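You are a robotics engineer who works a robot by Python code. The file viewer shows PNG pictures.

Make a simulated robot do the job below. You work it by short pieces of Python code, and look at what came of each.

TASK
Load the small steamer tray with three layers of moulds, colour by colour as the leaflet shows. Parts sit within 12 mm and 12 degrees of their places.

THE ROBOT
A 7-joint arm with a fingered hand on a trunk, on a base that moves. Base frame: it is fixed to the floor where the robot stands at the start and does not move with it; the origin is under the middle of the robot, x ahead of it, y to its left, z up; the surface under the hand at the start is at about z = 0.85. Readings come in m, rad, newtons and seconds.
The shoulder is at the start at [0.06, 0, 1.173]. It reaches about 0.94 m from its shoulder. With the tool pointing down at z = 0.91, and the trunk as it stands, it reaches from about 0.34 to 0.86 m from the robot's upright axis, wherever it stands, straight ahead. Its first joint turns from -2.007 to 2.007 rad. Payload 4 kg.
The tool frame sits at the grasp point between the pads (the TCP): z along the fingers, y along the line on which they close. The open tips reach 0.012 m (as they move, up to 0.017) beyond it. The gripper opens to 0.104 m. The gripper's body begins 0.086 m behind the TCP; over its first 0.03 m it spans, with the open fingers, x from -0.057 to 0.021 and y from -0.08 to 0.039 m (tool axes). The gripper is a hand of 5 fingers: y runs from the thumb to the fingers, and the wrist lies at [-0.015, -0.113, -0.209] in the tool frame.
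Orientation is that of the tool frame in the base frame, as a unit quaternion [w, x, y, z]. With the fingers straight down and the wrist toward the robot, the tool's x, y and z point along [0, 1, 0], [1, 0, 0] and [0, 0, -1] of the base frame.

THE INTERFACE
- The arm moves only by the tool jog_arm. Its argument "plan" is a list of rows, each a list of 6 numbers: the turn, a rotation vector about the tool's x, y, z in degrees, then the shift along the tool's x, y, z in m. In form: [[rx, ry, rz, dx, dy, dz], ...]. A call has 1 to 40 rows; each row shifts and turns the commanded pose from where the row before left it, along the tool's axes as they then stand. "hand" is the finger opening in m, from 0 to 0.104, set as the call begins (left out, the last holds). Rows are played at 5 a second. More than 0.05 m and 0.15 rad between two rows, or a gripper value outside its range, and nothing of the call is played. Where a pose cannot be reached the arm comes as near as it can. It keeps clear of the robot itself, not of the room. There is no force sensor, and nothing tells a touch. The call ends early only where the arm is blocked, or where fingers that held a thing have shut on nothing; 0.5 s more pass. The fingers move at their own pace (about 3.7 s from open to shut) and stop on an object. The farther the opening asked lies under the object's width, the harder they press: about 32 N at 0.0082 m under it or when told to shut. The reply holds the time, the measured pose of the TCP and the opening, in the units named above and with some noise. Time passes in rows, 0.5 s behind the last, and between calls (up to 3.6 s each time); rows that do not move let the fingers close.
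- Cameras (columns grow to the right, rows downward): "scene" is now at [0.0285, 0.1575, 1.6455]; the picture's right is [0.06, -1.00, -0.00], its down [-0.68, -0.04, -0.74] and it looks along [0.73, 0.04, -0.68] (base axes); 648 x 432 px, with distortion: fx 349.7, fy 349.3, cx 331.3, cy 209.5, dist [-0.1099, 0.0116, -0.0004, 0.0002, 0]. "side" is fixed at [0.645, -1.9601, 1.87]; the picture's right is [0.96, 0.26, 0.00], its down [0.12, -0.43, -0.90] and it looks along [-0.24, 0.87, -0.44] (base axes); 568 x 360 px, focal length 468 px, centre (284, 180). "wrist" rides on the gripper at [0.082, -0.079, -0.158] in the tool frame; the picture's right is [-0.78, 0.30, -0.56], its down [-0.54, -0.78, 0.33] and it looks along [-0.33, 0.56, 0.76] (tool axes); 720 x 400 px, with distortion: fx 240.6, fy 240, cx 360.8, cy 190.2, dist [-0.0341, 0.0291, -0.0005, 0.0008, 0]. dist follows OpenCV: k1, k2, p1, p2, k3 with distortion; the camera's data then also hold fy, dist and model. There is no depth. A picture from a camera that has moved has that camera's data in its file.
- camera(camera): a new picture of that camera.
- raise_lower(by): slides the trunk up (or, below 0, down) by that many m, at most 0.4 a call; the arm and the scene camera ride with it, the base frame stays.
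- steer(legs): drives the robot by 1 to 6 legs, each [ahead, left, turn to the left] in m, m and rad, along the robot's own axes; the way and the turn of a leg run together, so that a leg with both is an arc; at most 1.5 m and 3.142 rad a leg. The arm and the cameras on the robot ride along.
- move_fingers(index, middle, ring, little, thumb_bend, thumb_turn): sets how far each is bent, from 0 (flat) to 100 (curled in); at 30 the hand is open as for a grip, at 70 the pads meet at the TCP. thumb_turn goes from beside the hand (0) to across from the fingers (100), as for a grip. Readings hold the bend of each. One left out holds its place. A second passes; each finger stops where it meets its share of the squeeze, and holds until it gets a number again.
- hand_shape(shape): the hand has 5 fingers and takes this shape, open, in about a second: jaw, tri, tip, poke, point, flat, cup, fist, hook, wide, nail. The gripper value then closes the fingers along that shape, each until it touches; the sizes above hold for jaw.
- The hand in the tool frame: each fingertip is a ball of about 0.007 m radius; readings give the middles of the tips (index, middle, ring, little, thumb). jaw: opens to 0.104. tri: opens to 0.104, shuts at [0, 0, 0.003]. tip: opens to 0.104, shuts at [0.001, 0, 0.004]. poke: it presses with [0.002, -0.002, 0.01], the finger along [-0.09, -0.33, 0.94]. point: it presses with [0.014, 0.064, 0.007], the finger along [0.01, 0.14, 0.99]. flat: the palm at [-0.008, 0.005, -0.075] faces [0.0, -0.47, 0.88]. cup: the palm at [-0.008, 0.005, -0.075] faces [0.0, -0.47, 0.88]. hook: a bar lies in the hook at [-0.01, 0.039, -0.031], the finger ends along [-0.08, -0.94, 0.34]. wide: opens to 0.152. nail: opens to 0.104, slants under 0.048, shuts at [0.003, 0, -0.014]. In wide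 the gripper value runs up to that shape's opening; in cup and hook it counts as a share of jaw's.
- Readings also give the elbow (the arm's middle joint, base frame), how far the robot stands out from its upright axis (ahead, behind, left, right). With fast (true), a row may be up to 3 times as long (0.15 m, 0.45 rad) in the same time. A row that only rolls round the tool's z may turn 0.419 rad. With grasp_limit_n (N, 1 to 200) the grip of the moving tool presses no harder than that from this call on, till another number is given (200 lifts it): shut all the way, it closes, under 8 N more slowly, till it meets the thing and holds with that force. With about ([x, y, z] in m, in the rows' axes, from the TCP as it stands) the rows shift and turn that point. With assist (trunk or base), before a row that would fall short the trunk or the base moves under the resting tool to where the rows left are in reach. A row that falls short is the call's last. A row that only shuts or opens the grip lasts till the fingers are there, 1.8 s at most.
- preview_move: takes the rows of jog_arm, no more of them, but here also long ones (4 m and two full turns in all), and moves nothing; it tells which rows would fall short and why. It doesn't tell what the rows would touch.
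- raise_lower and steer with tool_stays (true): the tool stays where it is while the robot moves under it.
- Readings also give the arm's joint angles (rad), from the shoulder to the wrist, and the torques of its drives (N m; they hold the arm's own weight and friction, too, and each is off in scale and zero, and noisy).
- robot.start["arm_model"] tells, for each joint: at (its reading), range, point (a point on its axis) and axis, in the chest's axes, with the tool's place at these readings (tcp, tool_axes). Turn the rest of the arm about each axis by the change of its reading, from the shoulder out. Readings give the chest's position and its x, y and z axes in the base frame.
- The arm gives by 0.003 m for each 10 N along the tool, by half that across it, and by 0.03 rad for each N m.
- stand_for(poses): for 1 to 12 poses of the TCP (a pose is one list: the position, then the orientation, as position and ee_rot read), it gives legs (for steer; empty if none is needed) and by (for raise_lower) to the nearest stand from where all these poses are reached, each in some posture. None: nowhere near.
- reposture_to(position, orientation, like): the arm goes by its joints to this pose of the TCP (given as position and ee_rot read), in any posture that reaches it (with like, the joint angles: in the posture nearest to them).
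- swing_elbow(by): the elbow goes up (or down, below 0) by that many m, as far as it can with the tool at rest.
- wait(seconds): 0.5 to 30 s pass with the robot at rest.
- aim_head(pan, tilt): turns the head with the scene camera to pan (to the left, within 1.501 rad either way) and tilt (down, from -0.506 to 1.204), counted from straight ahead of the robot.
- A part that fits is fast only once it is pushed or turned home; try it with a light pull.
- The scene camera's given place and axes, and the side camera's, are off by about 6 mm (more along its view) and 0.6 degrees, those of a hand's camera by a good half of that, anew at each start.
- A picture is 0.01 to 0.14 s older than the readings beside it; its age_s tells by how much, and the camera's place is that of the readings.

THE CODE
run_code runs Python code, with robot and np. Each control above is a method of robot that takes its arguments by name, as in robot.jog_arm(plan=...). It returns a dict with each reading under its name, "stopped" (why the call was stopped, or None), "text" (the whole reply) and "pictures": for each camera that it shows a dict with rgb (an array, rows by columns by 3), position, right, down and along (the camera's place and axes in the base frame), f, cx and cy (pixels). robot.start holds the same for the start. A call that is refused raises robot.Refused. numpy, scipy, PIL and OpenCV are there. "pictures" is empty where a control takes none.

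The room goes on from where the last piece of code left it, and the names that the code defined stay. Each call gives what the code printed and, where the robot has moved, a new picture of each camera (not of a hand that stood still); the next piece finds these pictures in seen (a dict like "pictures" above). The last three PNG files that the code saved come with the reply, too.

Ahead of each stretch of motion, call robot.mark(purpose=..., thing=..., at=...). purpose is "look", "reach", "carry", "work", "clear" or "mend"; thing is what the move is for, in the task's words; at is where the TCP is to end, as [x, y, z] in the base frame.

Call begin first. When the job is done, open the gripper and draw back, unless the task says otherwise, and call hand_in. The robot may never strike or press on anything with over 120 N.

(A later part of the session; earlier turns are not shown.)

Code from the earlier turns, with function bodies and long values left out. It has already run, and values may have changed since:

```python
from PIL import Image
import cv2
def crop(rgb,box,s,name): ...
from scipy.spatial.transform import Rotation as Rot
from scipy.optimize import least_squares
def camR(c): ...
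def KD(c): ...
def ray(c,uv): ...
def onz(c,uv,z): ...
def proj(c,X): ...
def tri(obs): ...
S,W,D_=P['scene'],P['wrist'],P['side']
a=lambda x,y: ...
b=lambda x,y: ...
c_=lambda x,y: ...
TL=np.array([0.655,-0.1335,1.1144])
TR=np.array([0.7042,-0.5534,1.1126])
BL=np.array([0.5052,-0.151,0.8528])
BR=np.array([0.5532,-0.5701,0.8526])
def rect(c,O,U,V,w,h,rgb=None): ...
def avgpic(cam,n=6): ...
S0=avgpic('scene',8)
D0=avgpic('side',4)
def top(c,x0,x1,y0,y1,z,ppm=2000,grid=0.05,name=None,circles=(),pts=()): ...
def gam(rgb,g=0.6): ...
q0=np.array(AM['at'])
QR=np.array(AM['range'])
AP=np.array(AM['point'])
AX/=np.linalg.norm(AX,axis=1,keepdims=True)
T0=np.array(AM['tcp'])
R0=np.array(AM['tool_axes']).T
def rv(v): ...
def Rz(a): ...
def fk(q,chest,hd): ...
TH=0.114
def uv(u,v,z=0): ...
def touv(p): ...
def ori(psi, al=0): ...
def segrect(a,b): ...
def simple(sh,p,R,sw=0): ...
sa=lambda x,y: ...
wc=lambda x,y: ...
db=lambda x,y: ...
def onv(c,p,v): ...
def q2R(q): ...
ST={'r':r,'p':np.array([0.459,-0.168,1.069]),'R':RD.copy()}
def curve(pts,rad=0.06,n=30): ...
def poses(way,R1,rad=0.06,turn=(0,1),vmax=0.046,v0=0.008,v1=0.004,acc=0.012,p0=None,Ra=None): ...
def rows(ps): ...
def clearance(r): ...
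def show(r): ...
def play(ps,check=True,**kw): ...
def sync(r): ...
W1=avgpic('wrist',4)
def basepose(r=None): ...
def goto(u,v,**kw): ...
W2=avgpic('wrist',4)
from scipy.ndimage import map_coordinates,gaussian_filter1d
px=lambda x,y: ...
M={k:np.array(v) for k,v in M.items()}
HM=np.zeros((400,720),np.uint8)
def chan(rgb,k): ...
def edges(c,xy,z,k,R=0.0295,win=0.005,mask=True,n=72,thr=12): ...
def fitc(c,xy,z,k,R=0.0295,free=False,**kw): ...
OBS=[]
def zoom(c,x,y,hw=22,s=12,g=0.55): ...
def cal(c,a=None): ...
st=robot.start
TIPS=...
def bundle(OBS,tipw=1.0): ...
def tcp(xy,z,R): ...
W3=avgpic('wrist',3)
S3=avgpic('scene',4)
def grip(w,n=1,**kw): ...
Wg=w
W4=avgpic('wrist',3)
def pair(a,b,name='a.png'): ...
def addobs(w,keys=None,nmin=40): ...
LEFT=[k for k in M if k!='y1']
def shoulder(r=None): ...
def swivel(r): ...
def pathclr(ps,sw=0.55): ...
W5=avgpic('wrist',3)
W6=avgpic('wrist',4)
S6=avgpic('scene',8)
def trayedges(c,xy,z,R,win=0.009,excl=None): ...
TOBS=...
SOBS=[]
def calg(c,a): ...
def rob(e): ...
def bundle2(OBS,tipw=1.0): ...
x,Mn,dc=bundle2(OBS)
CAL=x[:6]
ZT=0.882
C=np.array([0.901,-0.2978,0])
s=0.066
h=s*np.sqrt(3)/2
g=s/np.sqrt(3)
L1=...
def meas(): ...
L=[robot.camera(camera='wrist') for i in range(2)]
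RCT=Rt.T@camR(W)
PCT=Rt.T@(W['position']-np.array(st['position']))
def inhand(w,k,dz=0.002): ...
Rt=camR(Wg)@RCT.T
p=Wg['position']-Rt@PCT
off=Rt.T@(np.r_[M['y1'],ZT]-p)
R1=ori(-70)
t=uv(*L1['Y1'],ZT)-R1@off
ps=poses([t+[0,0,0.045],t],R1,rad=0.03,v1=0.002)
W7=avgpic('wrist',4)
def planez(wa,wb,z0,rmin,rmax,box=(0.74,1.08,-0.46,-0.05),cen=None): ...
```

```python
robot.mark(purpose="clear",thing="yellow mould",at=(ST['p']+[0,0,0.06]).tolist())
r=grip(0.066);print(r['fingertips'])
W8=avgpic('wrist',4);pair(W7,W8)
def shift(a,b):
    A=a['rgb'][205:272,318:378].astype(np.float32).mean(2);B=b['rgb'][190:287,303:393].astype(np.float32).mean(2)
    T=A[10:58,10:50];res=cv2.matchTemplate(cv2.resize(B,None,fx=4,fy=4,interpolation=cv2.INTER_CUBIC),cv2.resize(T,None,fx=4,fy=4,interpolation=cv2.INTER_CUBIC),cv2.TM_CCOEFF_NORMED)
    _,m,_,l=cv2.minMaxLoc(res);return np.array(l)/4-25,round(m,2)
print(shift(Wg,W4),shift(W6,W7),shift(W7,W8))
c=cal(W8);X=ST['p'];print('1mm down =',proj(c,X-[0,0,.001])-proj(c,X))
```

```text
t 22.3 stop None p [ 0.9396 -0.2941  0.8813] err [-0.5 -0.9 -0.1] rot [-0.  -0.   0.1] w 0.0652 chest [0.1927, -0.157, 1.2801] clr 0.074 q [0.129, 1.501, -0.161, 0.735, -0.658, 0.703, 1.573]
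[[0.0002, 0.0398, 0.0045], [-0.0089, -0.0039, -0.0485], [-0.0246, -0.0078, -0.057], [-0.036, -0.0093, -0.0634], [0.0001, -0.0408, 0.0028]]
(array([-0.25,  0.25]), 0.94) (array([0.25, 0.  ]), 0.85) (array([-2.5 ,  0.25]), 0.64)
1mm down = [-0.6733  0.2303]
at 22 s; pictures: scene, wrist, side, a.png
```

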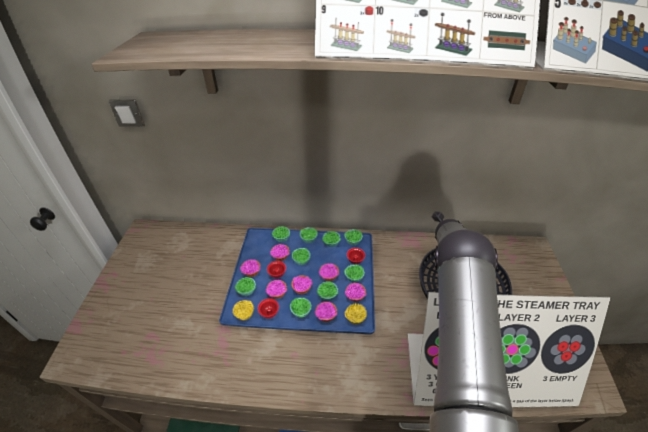

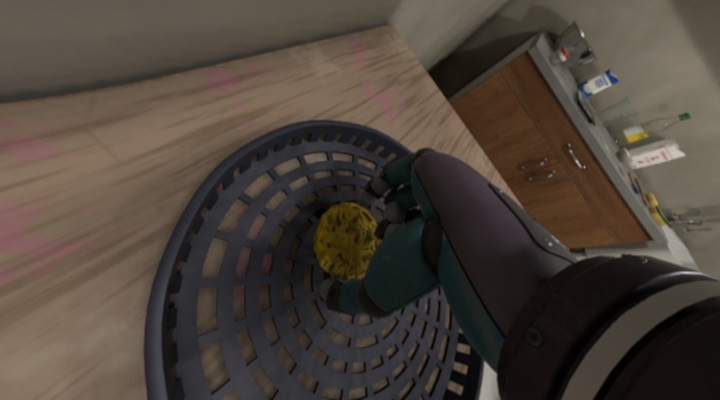

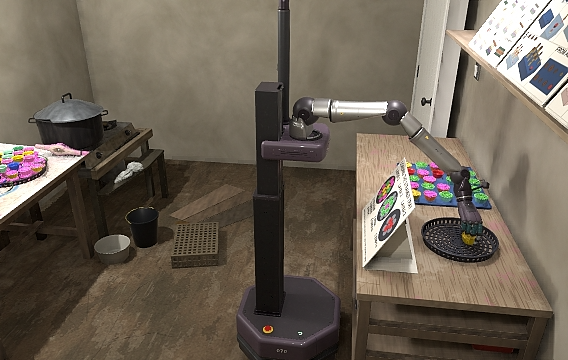

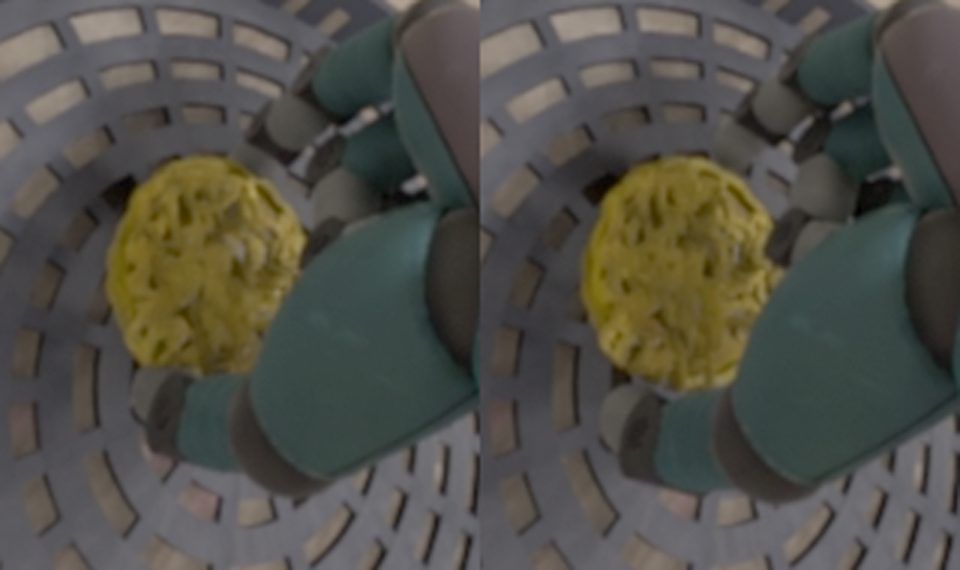

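```python
print('rise on grip',shift(W3,Wg))
PL={'Y1':uv(*L1['Y1'])[:2]};PK={'Y1':'y'};PZ={'Y1':0.880}
def fclr(xy,psi,others,w=0.072):
    d=np.array([np.cos(np.radians(psi)+TH),np.sin(np.radians(psi)+TH)])*(w/2+0.008)
    return min([np.linalg.norm(xy[:2]+sg*d-o[:2])-0.039 for o in others for sg in (1,-1)]+[0.05])
def pickyaw(k,al,pref,sh=None,left=None,dmax=0.684):
    sh=shoulder() if sh is None else sh;best=None
    for ps in range(-100,70,2):
        R=ori(ps,al);p=tcp(M[k],0.875,R);d,cl,an=simple(sh,p,R,0.5)
        if not d<dmax or cl<0.04 or touv(p+R@PCT)[1]>0.15: continue
        fc=fclr(M[k],ps,[M[j] for j in (left or LEFT) if j!=k])
        sc=min(fc,0.009)*1e4-abs(ps-pref)*0.5-max(0,20-an)*2
        if best is None or sc>best[0]: best=(sc,ps,round(fc,4),round(d,3),round(an))
    return best and best[1:]
def resync():
    w,p,R=meas();ST['p'],ST['R']=p,R;return w
def placed(w,name='a.png',upd=True,z=None):
    c=cal(w);out=[]
    for k in PL:
        if z is not None and abs(PZ[k]-z)>0.01: continue
        f=fitc(c,PL[k],PZ[k],PK[k],R=0.0302,thr=5)
        if f is not None:
            out.append('%s%s n%d'%(k,np.round((touv(f[0])-NOM[k])*1000,1),len(f[1])))
            if upd and len(f[1])>40: PL[k]=f[0][:2]
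    print('placed',' '.join(out));z=z or 0.880
    if name: Image.fromarray(gam(top(c,C[0]-.15,C[0]+.15,C[1]-.15,C[1]+.15,z,ppm=2400,circles=[(*uv(*NOM[k])[:2],0.03) for k in NOM if abs(NZ[k]-z)<0.01]),0.75)).save(name)
NOM={k:np.array(v) for k,v in L1.items()};NZ={k:0.880 for k in NOM}
NAME=dict(y='yellow mould',g='green mould',p='pink mould',r='empty mould')
def safe(ps,lim=0.02):
    a=np.array([[simple(shoulder(),p,R,sw) for p,R in ps] for sw in (-0.35,0.35)]);print('path dmax %.3f clr %.3f wrist %.0f n %d'%(a[...,0].max(),np.nanmin(a[...,1]),np.nanmin(a[...,2]),len(ps)))
    assert np.nanmin(a[...,1])>lim and a[...,0].max()<0.693
    assert max(touv(p+R@PCT)[1] for p,R in ps)<0.17
def reach(k,psi,al=0,zt=0.955,hand=0.072,release=False,via=(),turn=(0.12,0.88),ze=None):
    R1=ori(psi,al);g_=tcp(M[k],0.875,R1);p=ST['p']
    way=([np.r_[p[:2],zt]] if zt-p[2]>0.03 else [])+list(via)+[np.r_[g_[:2],ze or zt],g_]
    ps=poses(way,R1,rad=0.045,turn=turn);safe(ps)
    robot.mark(purpose="reach",thing=NAME[k[0]],at=g_.tolist())
    r=play(ps,hand=hand);ST['k']=k;ST['al']=al
    w,p,R=meas();ST['w0']=w;print('swivel %.2f'%swivel(r),'mould in tool',np.round(R.T@(np.r_[M[k],0.875]-p)*1000,1))
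    f=fitc(cal(w),M[k],ZT,k[0],R=0.0302,thr=5);print('seen off',f and (np.round((f[0]-M[k])*1000,1),len(f[1])));addobs(w,[j for j in LEFT if j!=k])
    return w
print(pickyaw('y3',0,-70))
w=reach('y3',pickyaw('y3',0,-70)[0])
```

```text
rise on grip (array([-0.25,  0.5 ]), 0.95)
(-64, np.float64(0.0097), np.float64(0.512), 62)
path dmax 0.651 clr 0.076 wrist 32 n 15
t 26.4 stop None p [0.7221 0.0216 0.8782] err [-1.5  1.9 -1.3] rot [-0.4 -0.1 -0.1] w 0.071 chest [0.1907, -0.1566, 1.2804] clr 0.185 q [-0.654, 1.232, -0.26, 1.497, -0.728, 0.63, 2.314]
swivel -0.26 mould in tool [0.7 1.3 3.3]
seen off (array([ 1.4, -2.6]), 24)
g6[ 0.2 -1. ] g7[-0.1 -0.8] p5[ 1.  -0.7] p6[-0.1 -1.2] p7[ 0.  -1.3]
at 26 s; pictures: scene, wrist, side
```

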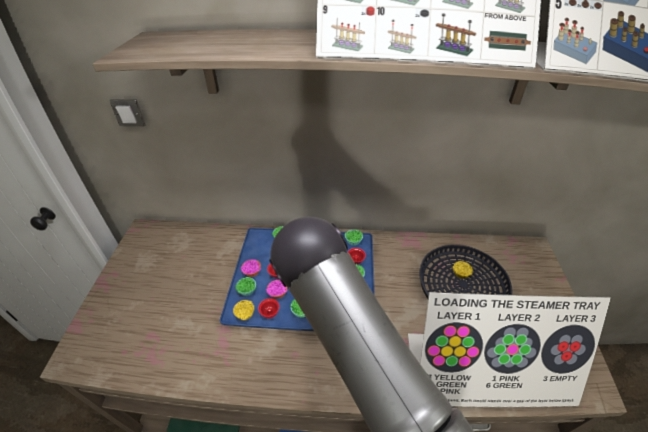

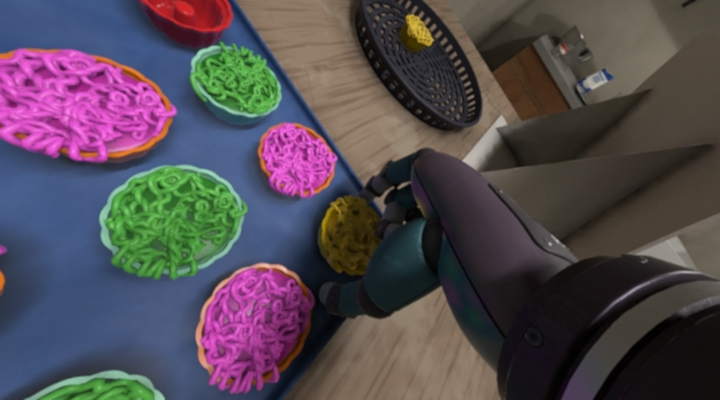

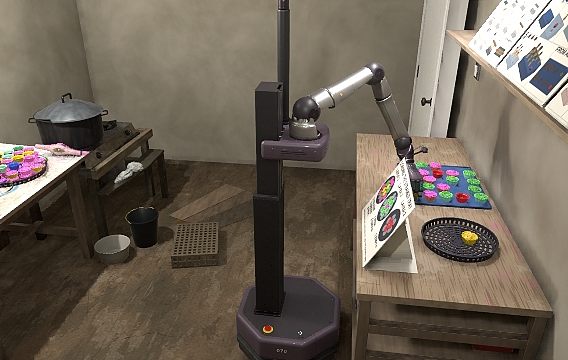

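```python
ERR=[(np.array([0.94,-0.293,0.88]),np.array([-0.0003,-0.001,0.0001]))]
def toolpose(w): Rt=camR(w)@RCT.T;return w['position']-Rt@PCT,Rt
def logerr(w): ERR.append((ST['p'].copy(),toolpose(w)[0]-ST['p']))
logerr(w)
def err(p):
    X=np.array([e[0][:2] for e in ERR]);Y=np.array([e[1] for e in ERR]);m=X.mean(0)
    kf=lambda A,B:1+(A-m)@(B-m).T/0.2**2+0.2*np.exp(-((A[:,None]-B[None])**2).sum(2)/2/0.12**2)
    return (kf(np.array([p[:2]]),X)@np.linalg.solve(kf(X,X)+0.2*np.eye(len(X)),Y))[0]
def reach(k,psi,al=0,zt=0.955,hand=0.072,via=(),turn=(0.12,0.88),ze=None):
    R1=ori(psi,al);g_=tcp(M[k],0.875,R1);g_=g_-err(g_);p=ST['p']
    way=([np.r_[p[:2],zt]] if zt-p[2]>0.03 else [])+list(via)+[np.r_[g_[:2],ze or zt],g_]
    ps=poses(way,R1,rad=0.045,turn=turn);safe(ps)
    robot.mark(purpose="reach",thing=NAME[k[0]],at=g_.tolist())
    r=play(ps,hand=hand);ST['k']=k;ST['al']=al
    w,p,R=meas();logerr(w);ST['w0']=w;print('swivel %.2f'%swivel(r),'mould in tool',np.round(R.T@(np.r_[M[k],0.875]-p)*1000,1))
    f=fitc(cal(w),M[k],ZT,k[0],R=0.0302,thr=5);print('seen off',f and (np.round((f[0]-M[k])*1000,1),len(f[1])));addobs(w,[j for j in LEFT if j!=k])
    return w
def close():
    k=ST['k'];r=grip(0.0,grasp_limit_n=5);w,p,R=meas();ST['wg']=w
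    assert 0.044<r['gripper_width']<0.06
    sh,q=shift(ST['w0'],w);c=cal(w);X=np.r_[M[k],ZT]
    if q>0.6: X=onz(c,proj(cal(ST['w0']),X)+sh,ZT)
    ST['off']=R.T@(X-p);f=fitc(c,X,ZT,k[0],R=0.0302,thr=5)
    print('shift',sh,q,'off',np.round(ST['off']*1000,1),'fit',f and (np.round(R.T@(np.r_[f[0],ZT]-p)*1000,1),len(f[1])),r['fingertips'][0],r['fingertips'][4])
    if k in LEFT: LEFT.remove(k)
def carry(name,psi,d=(0,0),zt=0.955,hover=0,via=(),turn=(0.12,0.85),lim=0.02,z0=None):
    k=ST['k'];R1=ori(psi,ST['al']);X=uv(*(NOM[name]+np.array(d)/1000),NZ[name]);t=X-R1@ST['off'];t=t-err(t);p=ST['p']
    print('finger room %.4f'%fclr(X,psi,[PL[j] for j in PL if abs(PZ[j]-NZ[name])<0.01]),'gap',np.round(sorted([np.linalg.norm(PL[j]-X[:2])-0.06 for j in PL if abs(PZ[j]-NZ[name])<0.01])[:3],4))
    way=([np.r_[p[:2],z0 or zt]] if (z0 or zt)-p[2]>0.03 else [])+list(via)+[np.r_[t[:2],zt],t+[0,0,hover]]
    ps=poses(way,R1,rad=0.04,turn=turn,v0=0.005,v1=0.002);safe(ps+[(t,R1)],lim)
    robot.mark(purpose="carry",thing=NAME[k[0]],at=t.tolist())
    r=play(ps);w,p,R=meas();logerr(w);ST['wp']=w;ST['name']=name;ST['X']=X
    print('swivel %.2f'%swivel(r),'slip',shift(ST['wg'],w),'mould off target',np.round((p+R@ST['off']-X)*1000,1))
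    return w
def release(wd=0.072):
    name=ST['name'];k=ST['k']
    robot.mark(purpose="clear",thing=NAME[k[0]],at=(ST['p']+[0,0,0.06]).tolist())
    r=grip(wd);w,p,R=meas();PL[name]=(p+R@ST['off'])[:2];PK[name]=k[0];PZ[name]=NZ[name]
    print('settled',shift(ST['wp'],w),r['fingertips'][0],r['fingertips'][4]);placed(w,z=NZ[name]);return w
close();w=carry('Y2',-80);placed(w)
```

```text
t 28.1 stop None p [0.7216 0.0191 0.8795] err [-2.  -0.6  0. ] rot [-0.4 -0.1 -0.1] w 0.0505 chest [0.1908, -0.1566, 1.2804] clr 0.182 q [-0.653, 1.232, -0.26, 1.499, -0.728, 0.628, 2.314]
shift [-1.5   1.75] 0.9 off [ 1.1 -0.3 -3.3] fit (array([ 1.1,  2.4, -3.3]), 27) [-0.0003, 0.0313, 0.0034] [-0.0008, -0.0336, 0.0031]
finger room 0.0116 gap [0.006]
path dmax 0.613 clr 0.062 wrist 34 n 16
t 32.0 stop None p [ 0.877  -0.2683  0.8763] err [-0.7 -1.1 -0.5] rot [ 0.  -0.1  0.2] w 0.0504 chest [0.1926, -0.1575, 1.2804] clr 0.068 q [0.012, 1.398, -0.237, 1.023, -0.658, 0.684, 1.868]
swivel -0.23 slip (array([-18.5, -25. ]), 0.38) mould off target [-0.9  0.1  0.3]
placed Y1[-0.2 -0.1] n70
at 32 s; pictures: scene, wrist, side, a.png
```

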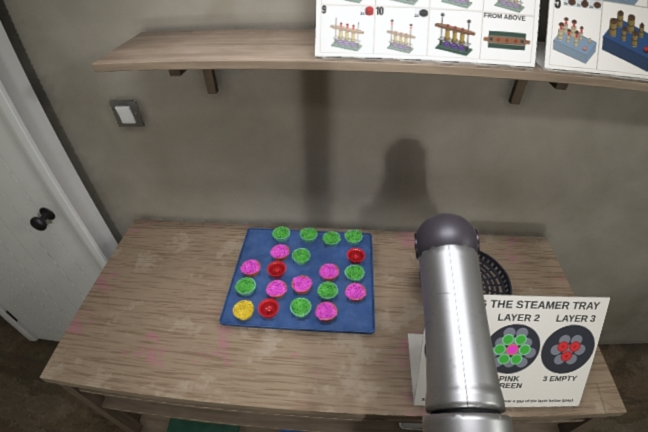

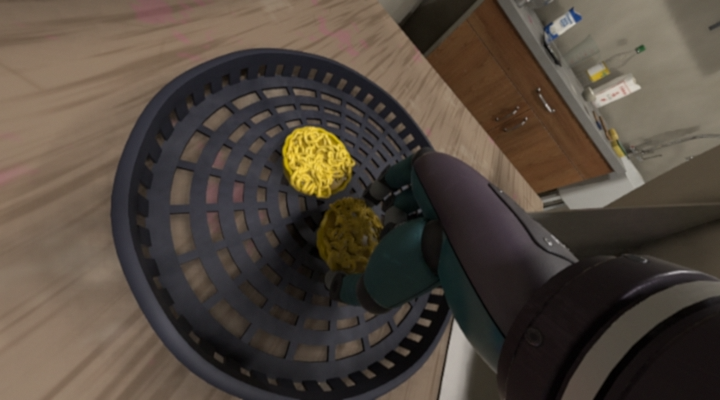

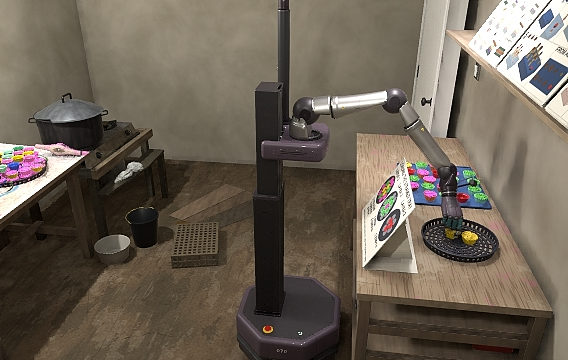

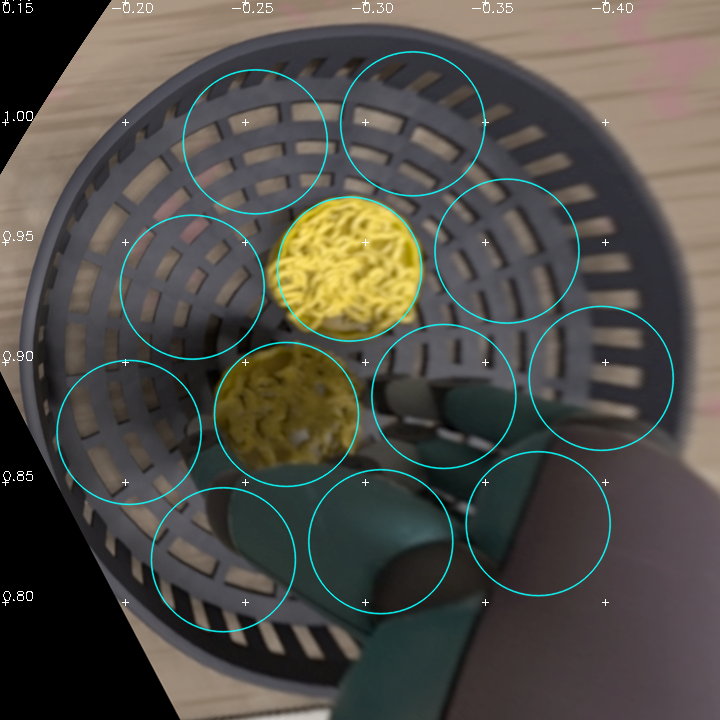

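```python
def shift(a,b):
    def hp(c):
        g=np.log(c['rgb'][180:300,295:405].astype(np.float32).mean(2)+8);g=cv2.GaussianBlur(g,(0,0),0.7)-cv2.GaussianBlur(g,(0,0),4);return cv2.resize(g,None,fx=4,fy=4,interpolation=cv2.INTER_CUBIC)
    T=hp(a)[32*4:86*4,30*4:72*4];B=hp(b)[22*4:96*4,20*4:82*4]
    _,m,_,l=cv2.minMaxLoc(cv2.matchTemplate(B,T,cv2.TM_CCOEFF_NORMED));return np.array(l)/4-10,round(m,2)
print(shift(ST['wg'],ST['wp']))
TOBS.append((ST['wp'],trayedges(cal(ST['wp']),C,0.877,0.1434)))
release()
y=pickyaw('y2',-5,-48);print(y)
w=reach('y2',y[0],-5)
```

```text
(array([0.5, 0. ]), 0.61)
t 33.5 stop None p [ 0.878  -0.2677  0.8747] err [ 0.3 -0.5 -2.1] rot [0.  0.  0.2] w 0.0723 chest [0.1927, -0.1575, 1.2804] clr 0.067 q [0.012, 1.4, -0.237, 1.021, -0.658, 0.684, 1.869]
settled (array([ 0.5 , -0.25]), 0.71) [-0.0001, 0.0432, 0.0046] [0.0001, -0.0435, 0.0034]
placed Y1[0.9 0.9] n68 Y2[1.  1.6] n28
(-38, np.float64(0.0097), np.float64(0.666), 74)
path dmax 0.665 clr 0.071 wrist 38 n 21
t 38.9 stop None p [0.6764 0.3318 0.8803] err [-1.5  0.3 -1.1] rot [-0.2  0.1 -0.3] w 0.0723 chest [0.1915, -0.1542, 1.2818] clr 0.363 q [-0.915, 1.545, -0.017, 0.634, -0.693, 1.162, 1.899]
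swivel -0.02 mould in tool [ 2.1 -1.1  4.6]
seen off (array([-2.9,  2.4]), 30)
g3[-2.  -0.6] g5[-2.2 -0.4] g9[-1.4 -0.8] p1[-0.8 -1.4] p2[-1.1 -1. ] p5[-0.8 -0.8] p7[-1.5  0.4] r1[-1.9 -0.8]
at 39 s; pictures: scene, wrist, side, a.png
```

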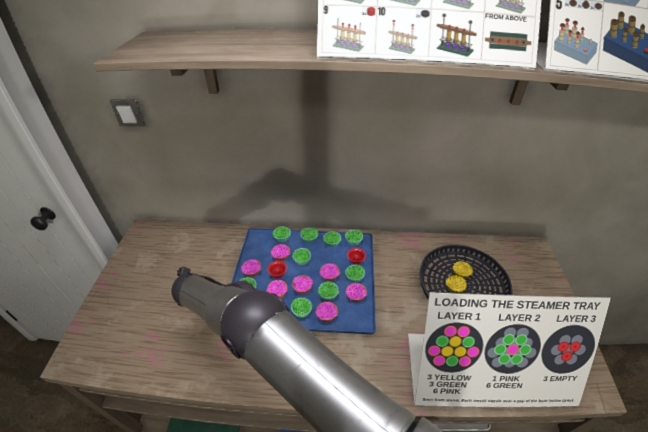

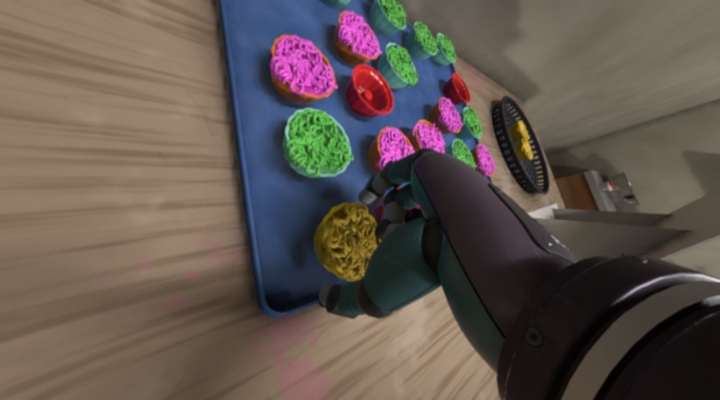

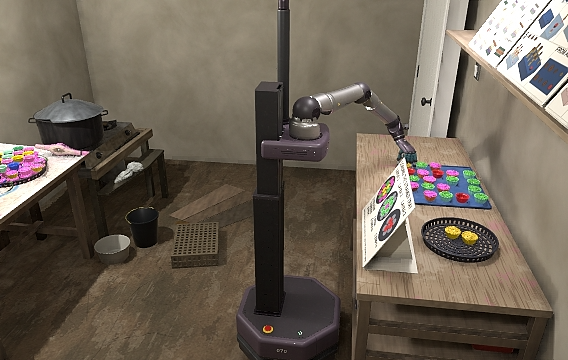

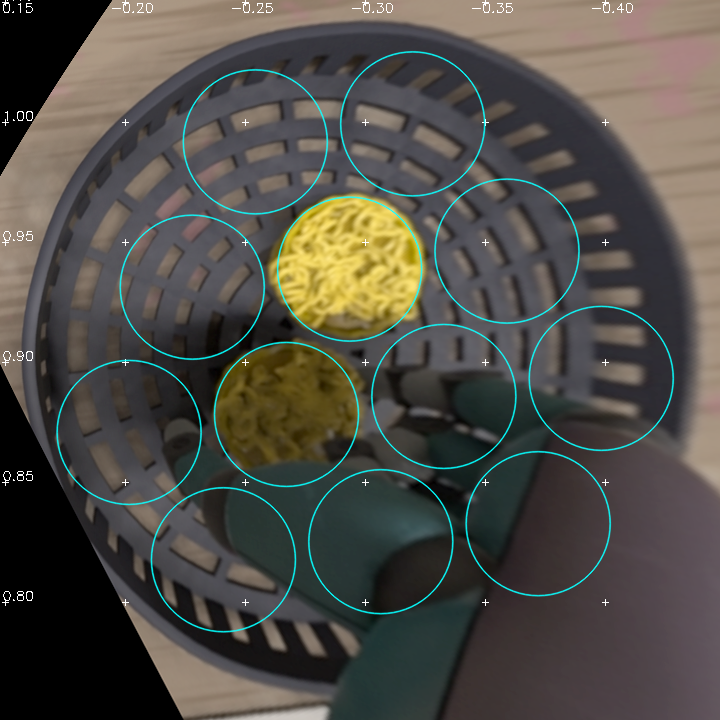

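```python
NZ={k:0.8805 for k in NOM}
M['y2']+=[-0.001,-0.0005]
close();w=carry('Y3',-48,via=[uv(-0.25,-0.04,0.96)]);placed(w)
```

```text
t 40.8 stop None p [0.6765 0.3318 0.8803] err [-1.4  0.3 -1.1] rot [-0.2  0.1 -0.3] w 0.0505 chest [0.1915, -0.1541, 1.2818] clr 0.363 q [-0.915, 1.543, -0.017, 0.635, -0.693, 1.162, 1.899]
shift [ 0.25 -1.75] 0.89 off [ 0.8 -0.2 -2.2] fit (array([ 2.4, -3.5, -2.3]), 29) [0.0, 0.0307, 0.0041] [0.0002, -0.0354, 0.0041]
finger room 0.0052 gap [0.0056 0.0063]
path dmax 0.660 clr 0.042 wrist 14 n 24
t 46.1 stop None p [ 0.8849 -0.335   0.8791] err [-1.1 -1.9  0.9] rot [-0.1 -0.   0.3] w 0.0504 chest [0.1923, -0.1587, 1.2817] clr 0.050 q [0.183, 1.351, -0.213, 1.124, -0.922, 0.291, 1.47]
swivel -0.23 slip (array([ 0.25, -1.  ]), 0.6) mould off target [-0.5 -0.5  1.6]
placed Y1[0.6 1.3] n72 Y2[ 1.5 -0.8] n66
at 46 s; pictures: scene, wrist, side, a.png
```

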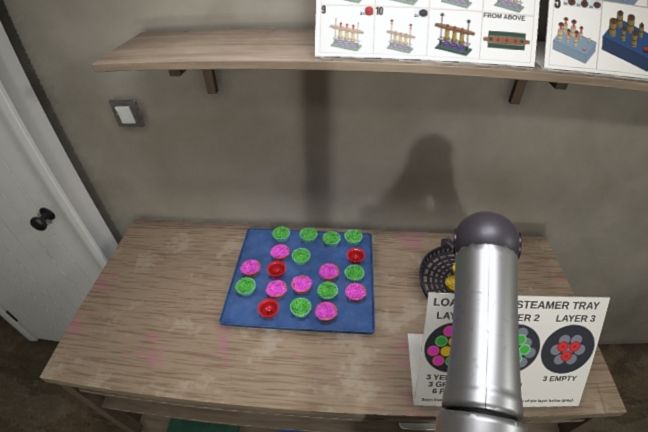

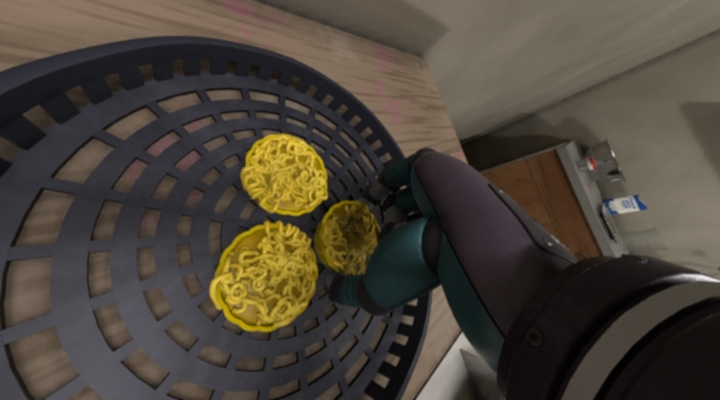

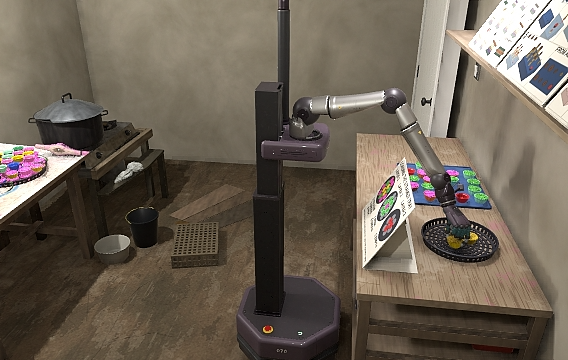

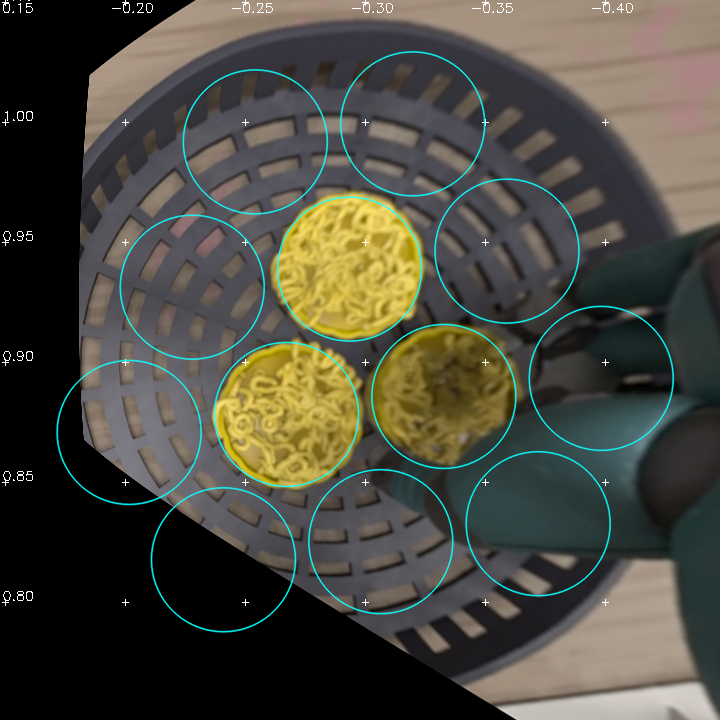

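```python
from scipy.optimize import minimize
free=['G1','G2','G3','P1','P2','P3','P4','P5','P6'];tight={'P1':-60,'P5':-120,'P6':-60}
def lay(x):
    Pp={k:NOM[k]*1000 for k in ('Y1','Y2','Y3')}
    for i,k in enumerate(free): Pp[k]=NOM[k]*1000+x[2*i:2*i+2]
    return Pp
def cons(x):
    Pp=lay(x);m=x[-1];out=[];ks=list(Pp)
    for i,a in enumerate(ks):
        for b in ks[:i]:
            if a in free: out.append(np.linalg.norm(Pp[a]-Pp[b])-64)
    for k in free: out+= [5.5-np.linalg.norm(Pp[k]-NOM[k]*1000*65/66),103.5-np.linalg.norm(Pp[k])]
    for i,k in enumerate(tight):
        a=np.radians(tight[k]+x[18+i]);d=np.array([-np.sin(a),np.cos(a)])*38
        for j in ks:
            if j!=k: out+=[np.linalg.norm(Pp[k]+d-Pp[j])-37.5-m,np.linalg.norm(Pp[k]-d-Pp[j])-38.5-m]
    return np.array(out)
o=minimize(lambda x:-x[-1]+0.002*(x[:18]**2).sum(),np.r_[np.zeros(21)+.01,0],constraints=dict(type='ineq',fun=cons),method='SLSQP')
DOFF={k:o.x[2*i:2*i+2].round(1) for i,k in enumerate(free)};print(DOFF,o.x[18:])
sh=shoulder();print(sh)
for k,pss in dict(G1=[-45],G2=[10,15,-130],G3=[-90,-100],P2=[-70,-75],P1=[-60],P4=[-48],P6=[-60],P3=[-131,12],P5=[-120]).items():
    for ps_ in pss: print(k,ps_,' '.join('%d:(%.3f %.3f %.0f)'%(al,*simple(sh,uv(*NOM[k],0.878),ori(ps_,al),-0.25)) for al in (-20,-15,-10,-5,0,10,15,20)))
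```

```text
{'G1': array([ 2. , -0.9]), 'G2': array([-1.9, -1.2]), 'G3': array([0. , 2.3]), 'P1': array([-4.3,  1.3]), 'P2': array([ 4.8, -0.1]), 'P3': array([-2.3,  4.3]), 'P4': array([2.6, 4. ]), 'P5': array([ 1. , -4.3]), 'P6': array([-1. , -4.3])} [-6.1032 -4.1542  5.7155  6.1911]
[ 0.2511 -0.1517  1.2818]
G1 -45 -20:(0.660 0.068 45) -15:(0.648 0.072 38) -10:(0.636 0.074 32) -5:(0.625 0.073 25) 0:(0.614 0.069 19) 10:(0.597 0.056 6) 15:(0.589 0.048 2) 20:(0.584 0.038 7)
G2 10 -20:(0.633 0.043 14) -15:(0.641 0.043 20) -10:(0.651 0.043 25) -5:(0.661 0.039 31) 0:(0.672 0.033 38) 10:(0.697 0.002 52) 15:(0.709 nan nan) 20:(0.723 nan nan)
G2 15 -20:(0.635 0.040 18) -15:(0.645 0.041 23) -10:(0.655 0.040 29) -5:(0.667 0.037 36) 0:(0.680 0.029 42) 10:(0.706 nan nan) 15:(0.720 nan nan) 20:(0.734 nan nan)
G2 -130 -20:(0.843 nan nan) -15:(0.826 nan nan) -10:(0.809 nan nan) -5:(0.793 nan nan) 0:(0.777 nan nan) 10:(0.747 nan nan) 15:(0.734 nan nan) 20:(0.721 nan nan)
G3 -90 -20:(0.652 0.066 67) -15:(0.634 0.069 59) -10:(0.616 0.067 52) -5:(0.599 0.062 45) 0:(0.582 0.053 39) 10:(0.551 0.030 28) 15:(0.537 0.016 24) 20:(0.524 0.001 23)
G3 -100 -20:(0.671 0.059 76) -15:(0.653 0.068 68) -10:(0.635 0.071 61) -5:(0.617 0.068 54) 0:(0.600 0.062 47) 10:(0.568 0.042 36) 15:(0.554 0.030 32) 20:(0.541 0.016 29)
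P2 -70 -20:(0.777 nan nan) -15:(0.761 nan nan) -10:(0.745 nan nan) -5:(0.730 nan nan) 0:(0.715 nan nan) 10:(0.688 0.042 39) 15:(0.676 0.050 29) 20:(0.665 0.050 22)
P2 -75 -20:(0.788 nan nan) -15:(0.771 nan nan) -10:(0.755 nan nan) -5:(0.739 nan nan) 0:(0.723 nan nan) 10:(0.694 0.032 45) 15:(0.681 0.047 34) 20:(0.669 0.049 26)
P1 -60 -20:(0.748 nan nan) -15:(0.733 nan nan) -10:(0.718 nan nan) -5:(0.704 nan nan) 0:(0.690 0.047 45) 10:(0.665 0.063 28) 15:(0.654 0.062 20) 20:(0.644 0.058 13)
P4 -48 -20:(0.642 0.056 33) -15:(0.633 0.055 27) -10:(0.624 0.052 22) -5:(0.616 0.046 16) 0:(0.609 0.039 10) 10:(0.599 0.020 4) 15:(0.595 0.008 8) 20:(0.593 -0.004 13)
P6 -60 -20:(0.604 0.051 37) -15:(0.591 0.046 31) -10:(0.578 0.038 25) -5:(0.567 0.029 19) 0:(0.556 0.018 13) 10:(0.538 -0.008 8) 15:(0.531 -0.022 11) 20:(0.526 -0.036 16)
P3 -131 -20:(0.759 nan nan) -15:(0.743 nan nan) -10:(0.729 nan nan) -5:(0.715 nan nan) 0:(0.701 nan nan) 10:(0.676 0.068 78) 15:(0.665 0.074 73) 20:(0.655 0.077 69)
P3 12 -20:(0.535 0.020 15) -15:(0.540 0.024 16) -10:(0.546 0.027 18) -5:(0.553 0.030 22) 0:(0.562 0.032 26) 10:(0.581 0.032 35) 15:(0.592 0.031 40) 20:(0.604 0.028 45)
P5 -120 -20:(0.694 0.033 97) -15:(0.678 0.059 87) -10:(0.661 0.070 79) -5:(0.645 0.074 72) 0:(0.629 0.074 65) 10:(0.600 0.064 55) 15:(0.588 0.057 51) 20:(0.576 0.049 47)
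at 46 s; pictures: none, as the robot has not moved
```

```python
DOFF={k:v*0.65 for k,v in DOFF.items()}
release()
for k in ('g6','g7','g8'): print(k,pickyaw(k,-10,-20),pickyaw(k,-2,-45))
y=pickyaw('g6',-10,-20)
w=reach('g6',y[0],-10)
```

```text
t 48.1 stop None p [ 0.885  -0.3347  0.8792] err [-1.  -1.6  1. ] rot [-0.1 -0.1  0.3] w 0.0718 chest [0.1924, -0.1587, 1.2817] clr 0.051 q [0.183, 1.351, -0.211, 1.126, -0.925, 0.291, 1.471]
settled (array([-0.25, -0.25]), 0.88) [0.0002, 0.043, 0.0032] [0.0002, -0.0448, 0.0026]
placed Y1[0.3 1.2] n72 Y2[ 1.3 -0.9] n66 Y3[ 1.  -0.7] n26
g6 (-46, np.float64(0.0102), np.float64(0.64), 63) (-46, np.float64(0.0102), np.float64(0.614), 56)
g7 (-44, np.float64(0.0103), np.float64(0.608), 66) (-46, np.float64(0.0118), np.float64(0.584), 60)
g8 (-28, np.float64(0.0101), np.float64(0.57), 61) (-46, np.float64(0.0123), np.float64(0.576), 64)
path dmax 0.641 clr 0.050 wrist 15 n 15
t 52.0 stop None p [0.864  0.0444 0.8789] err [-2.   1.2 -1.5] rot [-0.3 -0.2  0. ] w 0.0718 chest [0.192, -0.1571, 1.2824] clr 0.187 q [-0.412, 1.457, -0.093, 0.84, -0.759, 0.897, 1.653]
swivel -0.07 mould in tool [-0.6  1.2  4.7]
seen off (array([-3.8,  5.6]), 23)
g3[ 0.  -1.4] g4[-0.1 -2. ] p5[-0.3 -1.4] r3[-0.5 -1.5]
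at 52 s; pictures: scene, wrist, side, a.png
```

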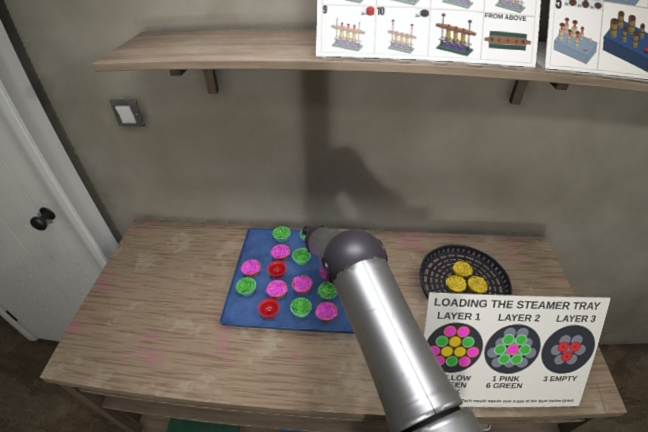

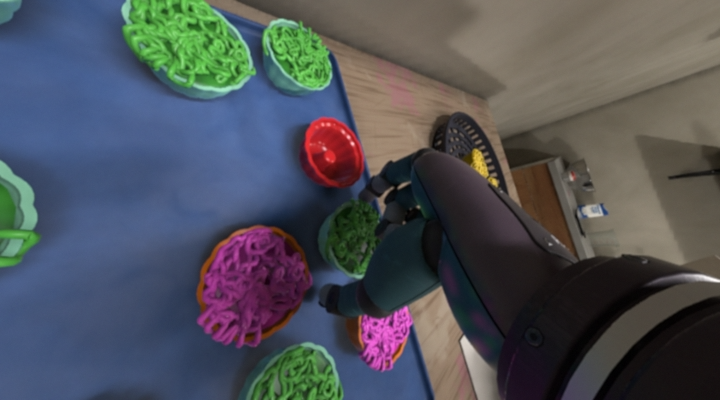

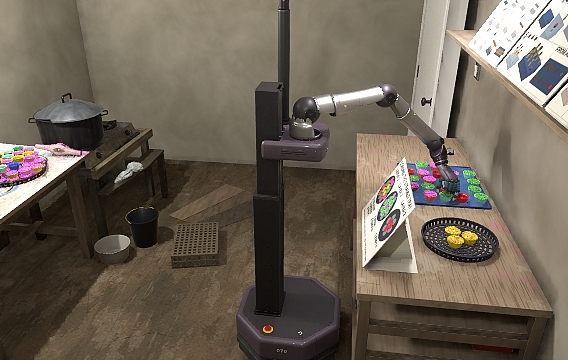

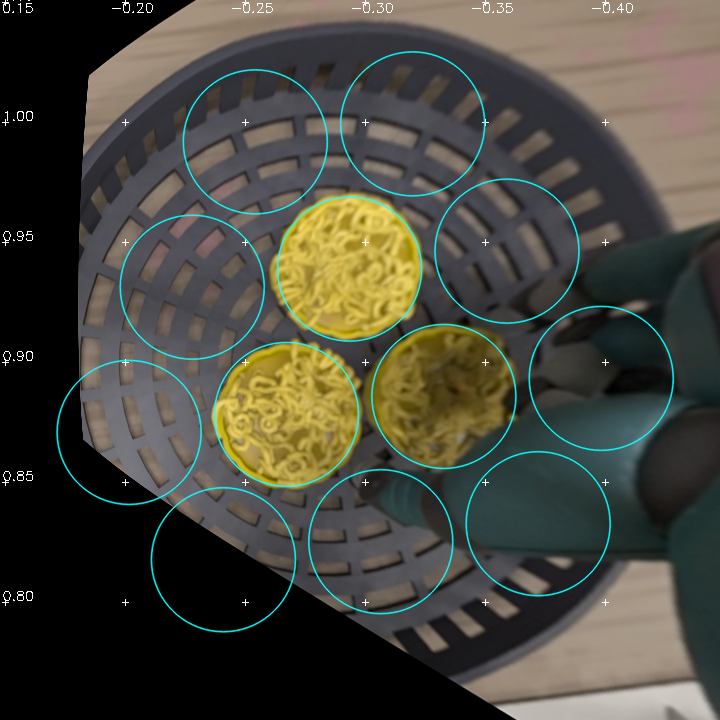

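```python
for k in M: M[k]=M[k]+[-0.0004,-0.0011]
close();w=carry('G2',13,DOFF['G2'],via=[uv(-0.15,0.04,0.96)]);placed(w)
```

```text
t 53.7 stop None p [0.8655 0.0436 0.8781] err [-0.5  0.4 -2.3] rot [-0.3 -0.2  0. ] w 0.0506 chest [0.1921, -0.1571, 1.2824] clr 0.189 q [-0.408, 1.457, -0.094, 0.843, -0.759, 0.895, 1.653]
shift [-1.75  0.75] 0.85 off [-1.8  0.5 -1.7] fit None [0.0, 0.0312, 0.0046] [0.0003, -0.0351, 0.0032]
finger room 0.0049 gap [0.0045 0.0051 0.0522]
path dmax 0.652 clr 0.031 wrist 10 n 18
t 58.4 stop None p [ 0.943  -0.3557  0.8772] err [-2.2  0.1 -0.4] rot [-0.3  0.2  0.2] w 0.0503 chest [0.1919, -0.1587, 1.2797] clr 0.005 q [0.799, 1.651, 0.934, 0.77, -0.976, 0.424, -0.527]
swivel 0.99 slip (array([-0.25,  0.  ]), 0.44) mould off target [-1.   0.5 -0.3]
placed Y1[-0.9  1.6] n72 Y2[0.5 0.2] n72 Y3[ 0.9 -0.3] n64
at 58 s; pictures: scene, wrist, side, a.png
```

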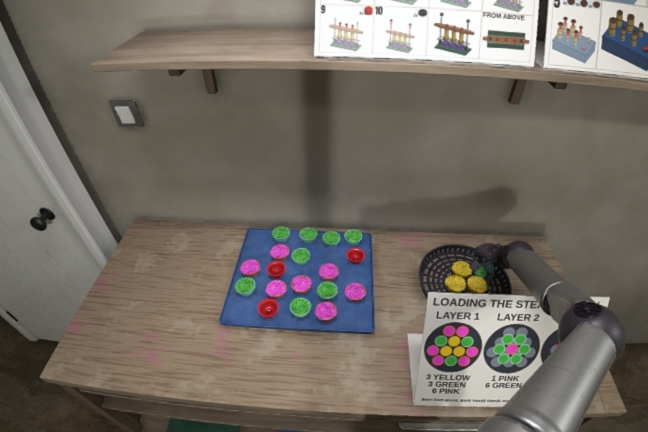

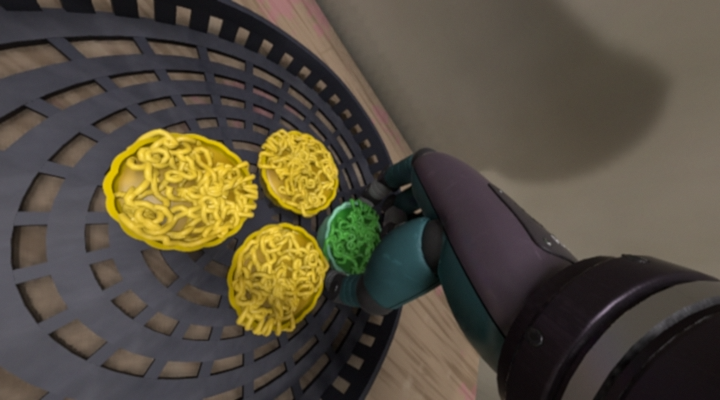

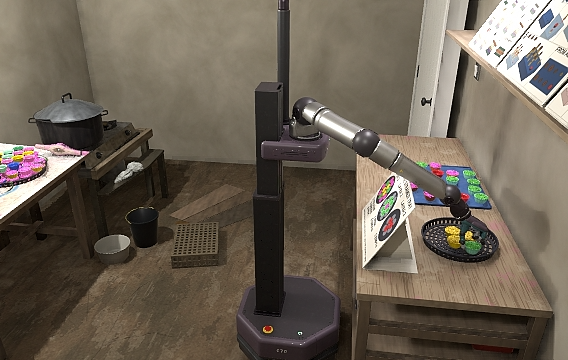

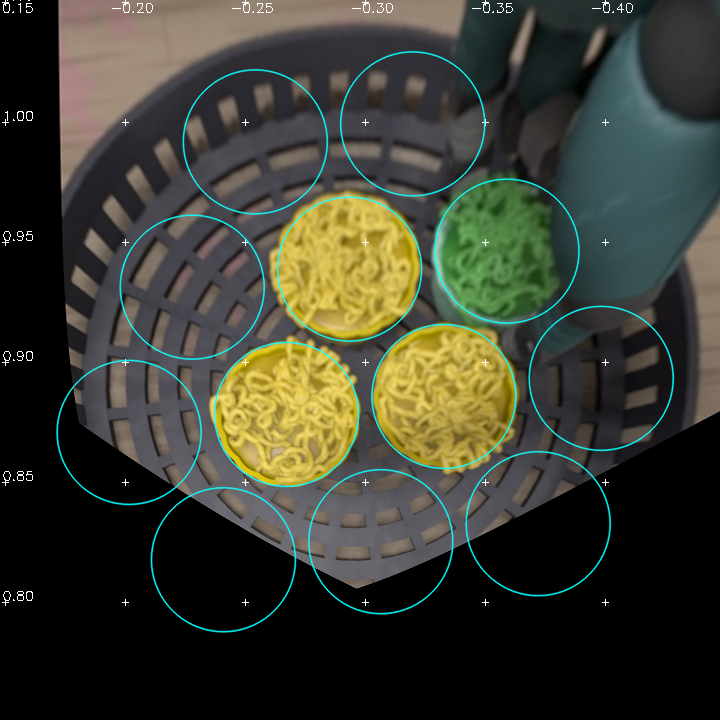

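```python
Dn=avgpic('side',4)
Image.fromarray(cv2.resize(np.hstack([D0['rgb'][130:285,350:510],Dn['rgb'][130:285,350:510]]),None,fx=4,fy=4,interpolation=cv2.INTER_CUBIC)).save('a.png')
def rod(a,t):
    K=np.array([[0,-a[2],a[1]],[a[2],0,-a[0]],[-a[1],a[0],0]]);return np.eye(3)+np.sin(t)*K+(1-np.cos(t))*K@K
def fkj(q,chest,Rc):
    R=Rc;t=np.array(chest,float);pts=[];ax=[]
    for i in range(7):
        pts.append(R@AP[i]+t);ax.append(R@AX[i]);Ri=rod(AX[i],q[i]-q0[i]); t=t+R@(AP[i]-Ri@AP[i]); R=R@Ri
    p=R@T0+t;pts=np.array(pts);ax=np.array(ax)
    return p,R@R0,pts,np.vstack([np.cross(ax,p-pts).T,ax.T])
def sim(q,ps,chest,Rc,Wt=np.ones(7),sub=2):
    q=np.array(q,float);out=[];pa,Ra,_,_=fkj(q,chest,Rc)
    for p1,R1 in ps:
        w=Rot.from_matrix(R1@Ra.T).as_rotvec()
        for s_ in range(1,sub+1):
            pt=pa+(p1-pa)*s_/sub;Rt=rv(w*s_/sub)@Ra
            for it in range(3):
                p,R,pts,J=fkj(q,chest,Rc);e=np.r_[pt-p,Rot.from_matrix(Rt@R.T).as_rotvec()]
                Jw=J/Wt;q=q+Jw.T@np.linalg.solve(J@Jw.T+1e-6*np.eye(6),e)
        pa,Ra=p1,R1;out.append((q.copy(),min(segrect(pts[3],pts[5]),segrect(pts[5],p))-0.04))
    return out
QS=[[-0.094,1.417,0.565,0.646,-0.829,0.553,0.34],[0.066,1.257,-0.143,0.958,-0.674,0.749,1.59],[0.129,1.501,-0.161,0.735,-0.658,0.703,1.573],[-0.653,1.232,-0.26,1.499,-0.728,0.628,2.314],[0.012,1.4,-0.237,1.021,-0.658,0.684,1.869],[-0.915,1.543,-0.017,0.635,-0.693,1.162,1.899],[0.183,1.351,-0.211,1.126,-0.925,0.291,1.471],[-0.408,1.457,-0.094,0.843,-0.759,0.895,1.653],[0.799,1.651,0.934,0.77,-0.976,0.424,-0.527]]
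ch=np.array([0.192,-0.157,1.281]);Rc=Rz(0.106);SEG=[]
for i in range(len(QS)-1):
    pa,Ra,_,_=fkj(np.array(QS[i]),ch,Rc);pb,Rb,_,_=fkj(np.array(QS[i+1]),ch,Rc)
    via={5:[uv(-0.25,-0.04,0.96)],7:[uv(-0.15,0.04,0.96)]}.get(i,[])
    ps=poses([pb],Rb,p0=pa,Ra=Ra) if i<2 else poses([np.r_[pa[:2],.955]]+via+[np.r_[pb[:2],.955],pb],Rb,rad=.04,turn=(.12,.86),p0=pa,Ra=Ra)
    SEG.append((QS[i],ps,QS[i+1]));o=sim(QS[i],ps,ch,Rc);print(i,np.round(o[-1][0]-QS[i+1],2),round(min(x[1] for x in o),3))
```

```text
0 [ 0.   -0.    0.01  0.   -0.01  0.    0.  ] 0.137
1 [ 0.01 -0.    0.02  0.   -0.02  0.    0.01] 0.074
2 [-0.01  0.   -0.01 -0.    0.02 -0.01 -0.01] 0.084
3 [-0.    0.   -0.01 -0.    0.01 -0.   -0.01] 0.067
4 [ 0.01 -0.    0.02  0.   -0.02  0.    0.  ] 0.075
5 [-0.01  0.   -0.01 -0.    0.02 -0.   -0.01] 0.05
6 [ 0.01 -0.    0.02  0.   -0.03  0.01  0.01] 0.057
7 [ 0.    0.    0.01 -0.   -0.02  0.    0.01] 0.006
at 58 s; pictures: a.png
```

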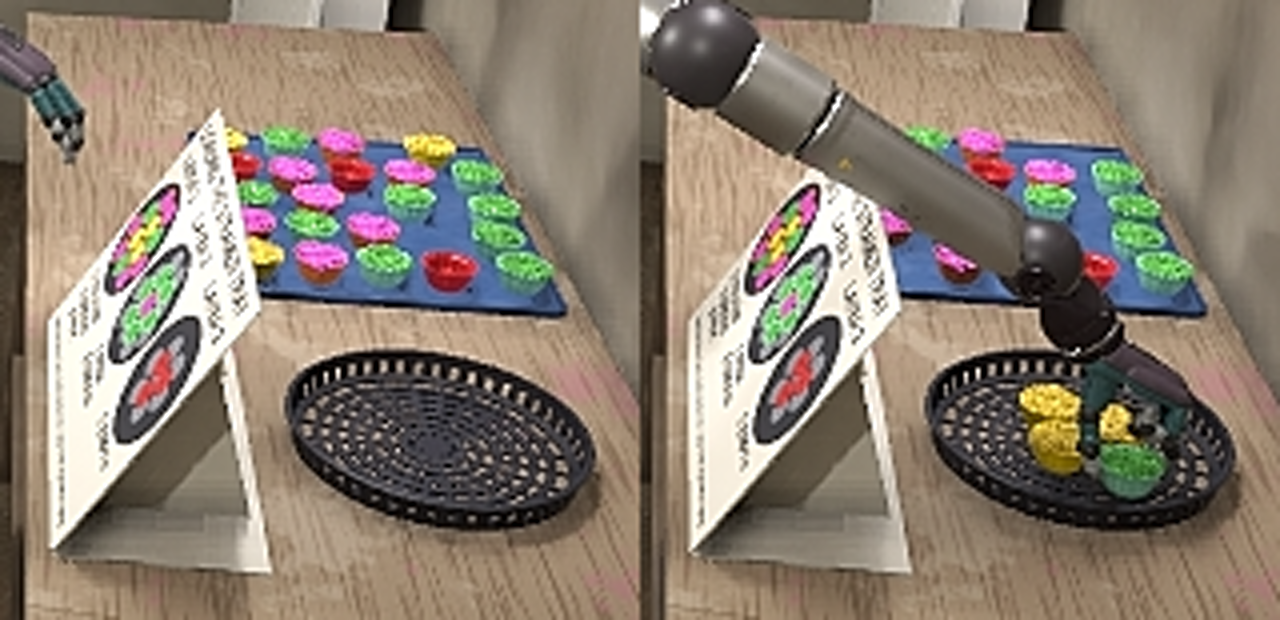

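```python
def simnow(ps,q=None):
    r=ST['r'];return sim(r['joint angles'] if q is None else q,ps,np.array(r['chest position']),np.array(r['chest axes']).T)
def safe(ps,lim=0.02):
    o=simnow(ps);cl=np.array([x[1] for x in o]);Q=np.array([x[0] for x in o]);c0=clearance(ST['r'])
    print('path clr %.3f end %.3f q4min %.2f q6min %.2f dq %.2f n %d'%(cl.min(),cl[-1],Q[:,3].min(),np.abs(Q[:,5]).min(),np.abs(np.diff(Q,axis=0)).max() if len(Q)>1 else 0,len(ps)),Q[-1].round(2))
    assert cl.min()>min(lim,c0-0.003) and Q[:,3].min()>0.25 and (Q>QR[:,0]+.1).all() and (Q<QR[:,1]-.1).all()
    assert max(touv(p+R@PCT)[1] for p,R in ps)<0.165
release(0.070)
w=reach('g7',-46,-2,hand=0.070,turn=(0.14,0.88),via=[uv(-0.15,0.04,0.96)])
```

```text
t 59.7 stop None p [ 0.943  -0.3556  0.8771] err [-2.2  0.2 -0.5] rot [-0.3  0.2  0.2] w 0.0705 chest [0.1919, -0.1587, 1.2797] clr 0.005 q [0.799, 1.651, 0.934, 0.77, -0.976, 0.424, -0.527]
settled (array([0., 0.]), 0.99) [-0.0006, 0.0418, 0.004] [-0.0007, -0.043, 0.0026]
placed Y1[-0.8  1.7] n72 Y2[0.6 0.3] n72 Y3[ 0.9 -0.2] n64 G2[-1.1 -0.9] n25
path clr 0.015 end 0.251 q4min 0.78 q6min 0.15 dq 0.37 n 18 [-0.69  1.34 -0.28  1.17 -0.62  0.67  1.91]
t 64.5 stop None p [0.7859 0.1095 0.8799] err [-1.1  0.1 -0.8] rot [-0.2  0.  -0.1] w 0.0705 chest [0.1923, -0.1558, 1.2825] clr 0.251 q [-0.675, 1.337, -0.265, 1.176, -0.646, 0.672, 1.932]
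swivel -0.27 mould in tool [-1.4 -1.1  6.4]
seen off (array([-0.,  4.]), 29)
g3[3.1 0.7] g4[2.5 0.4] g5[1.9 2. ] p4[0.5 1.9] p5[2.1 1. ] p6[-0.   1.2] r3[2.1 0.4]
at 65 s; pictures: scene, wrist, side, a.png
```

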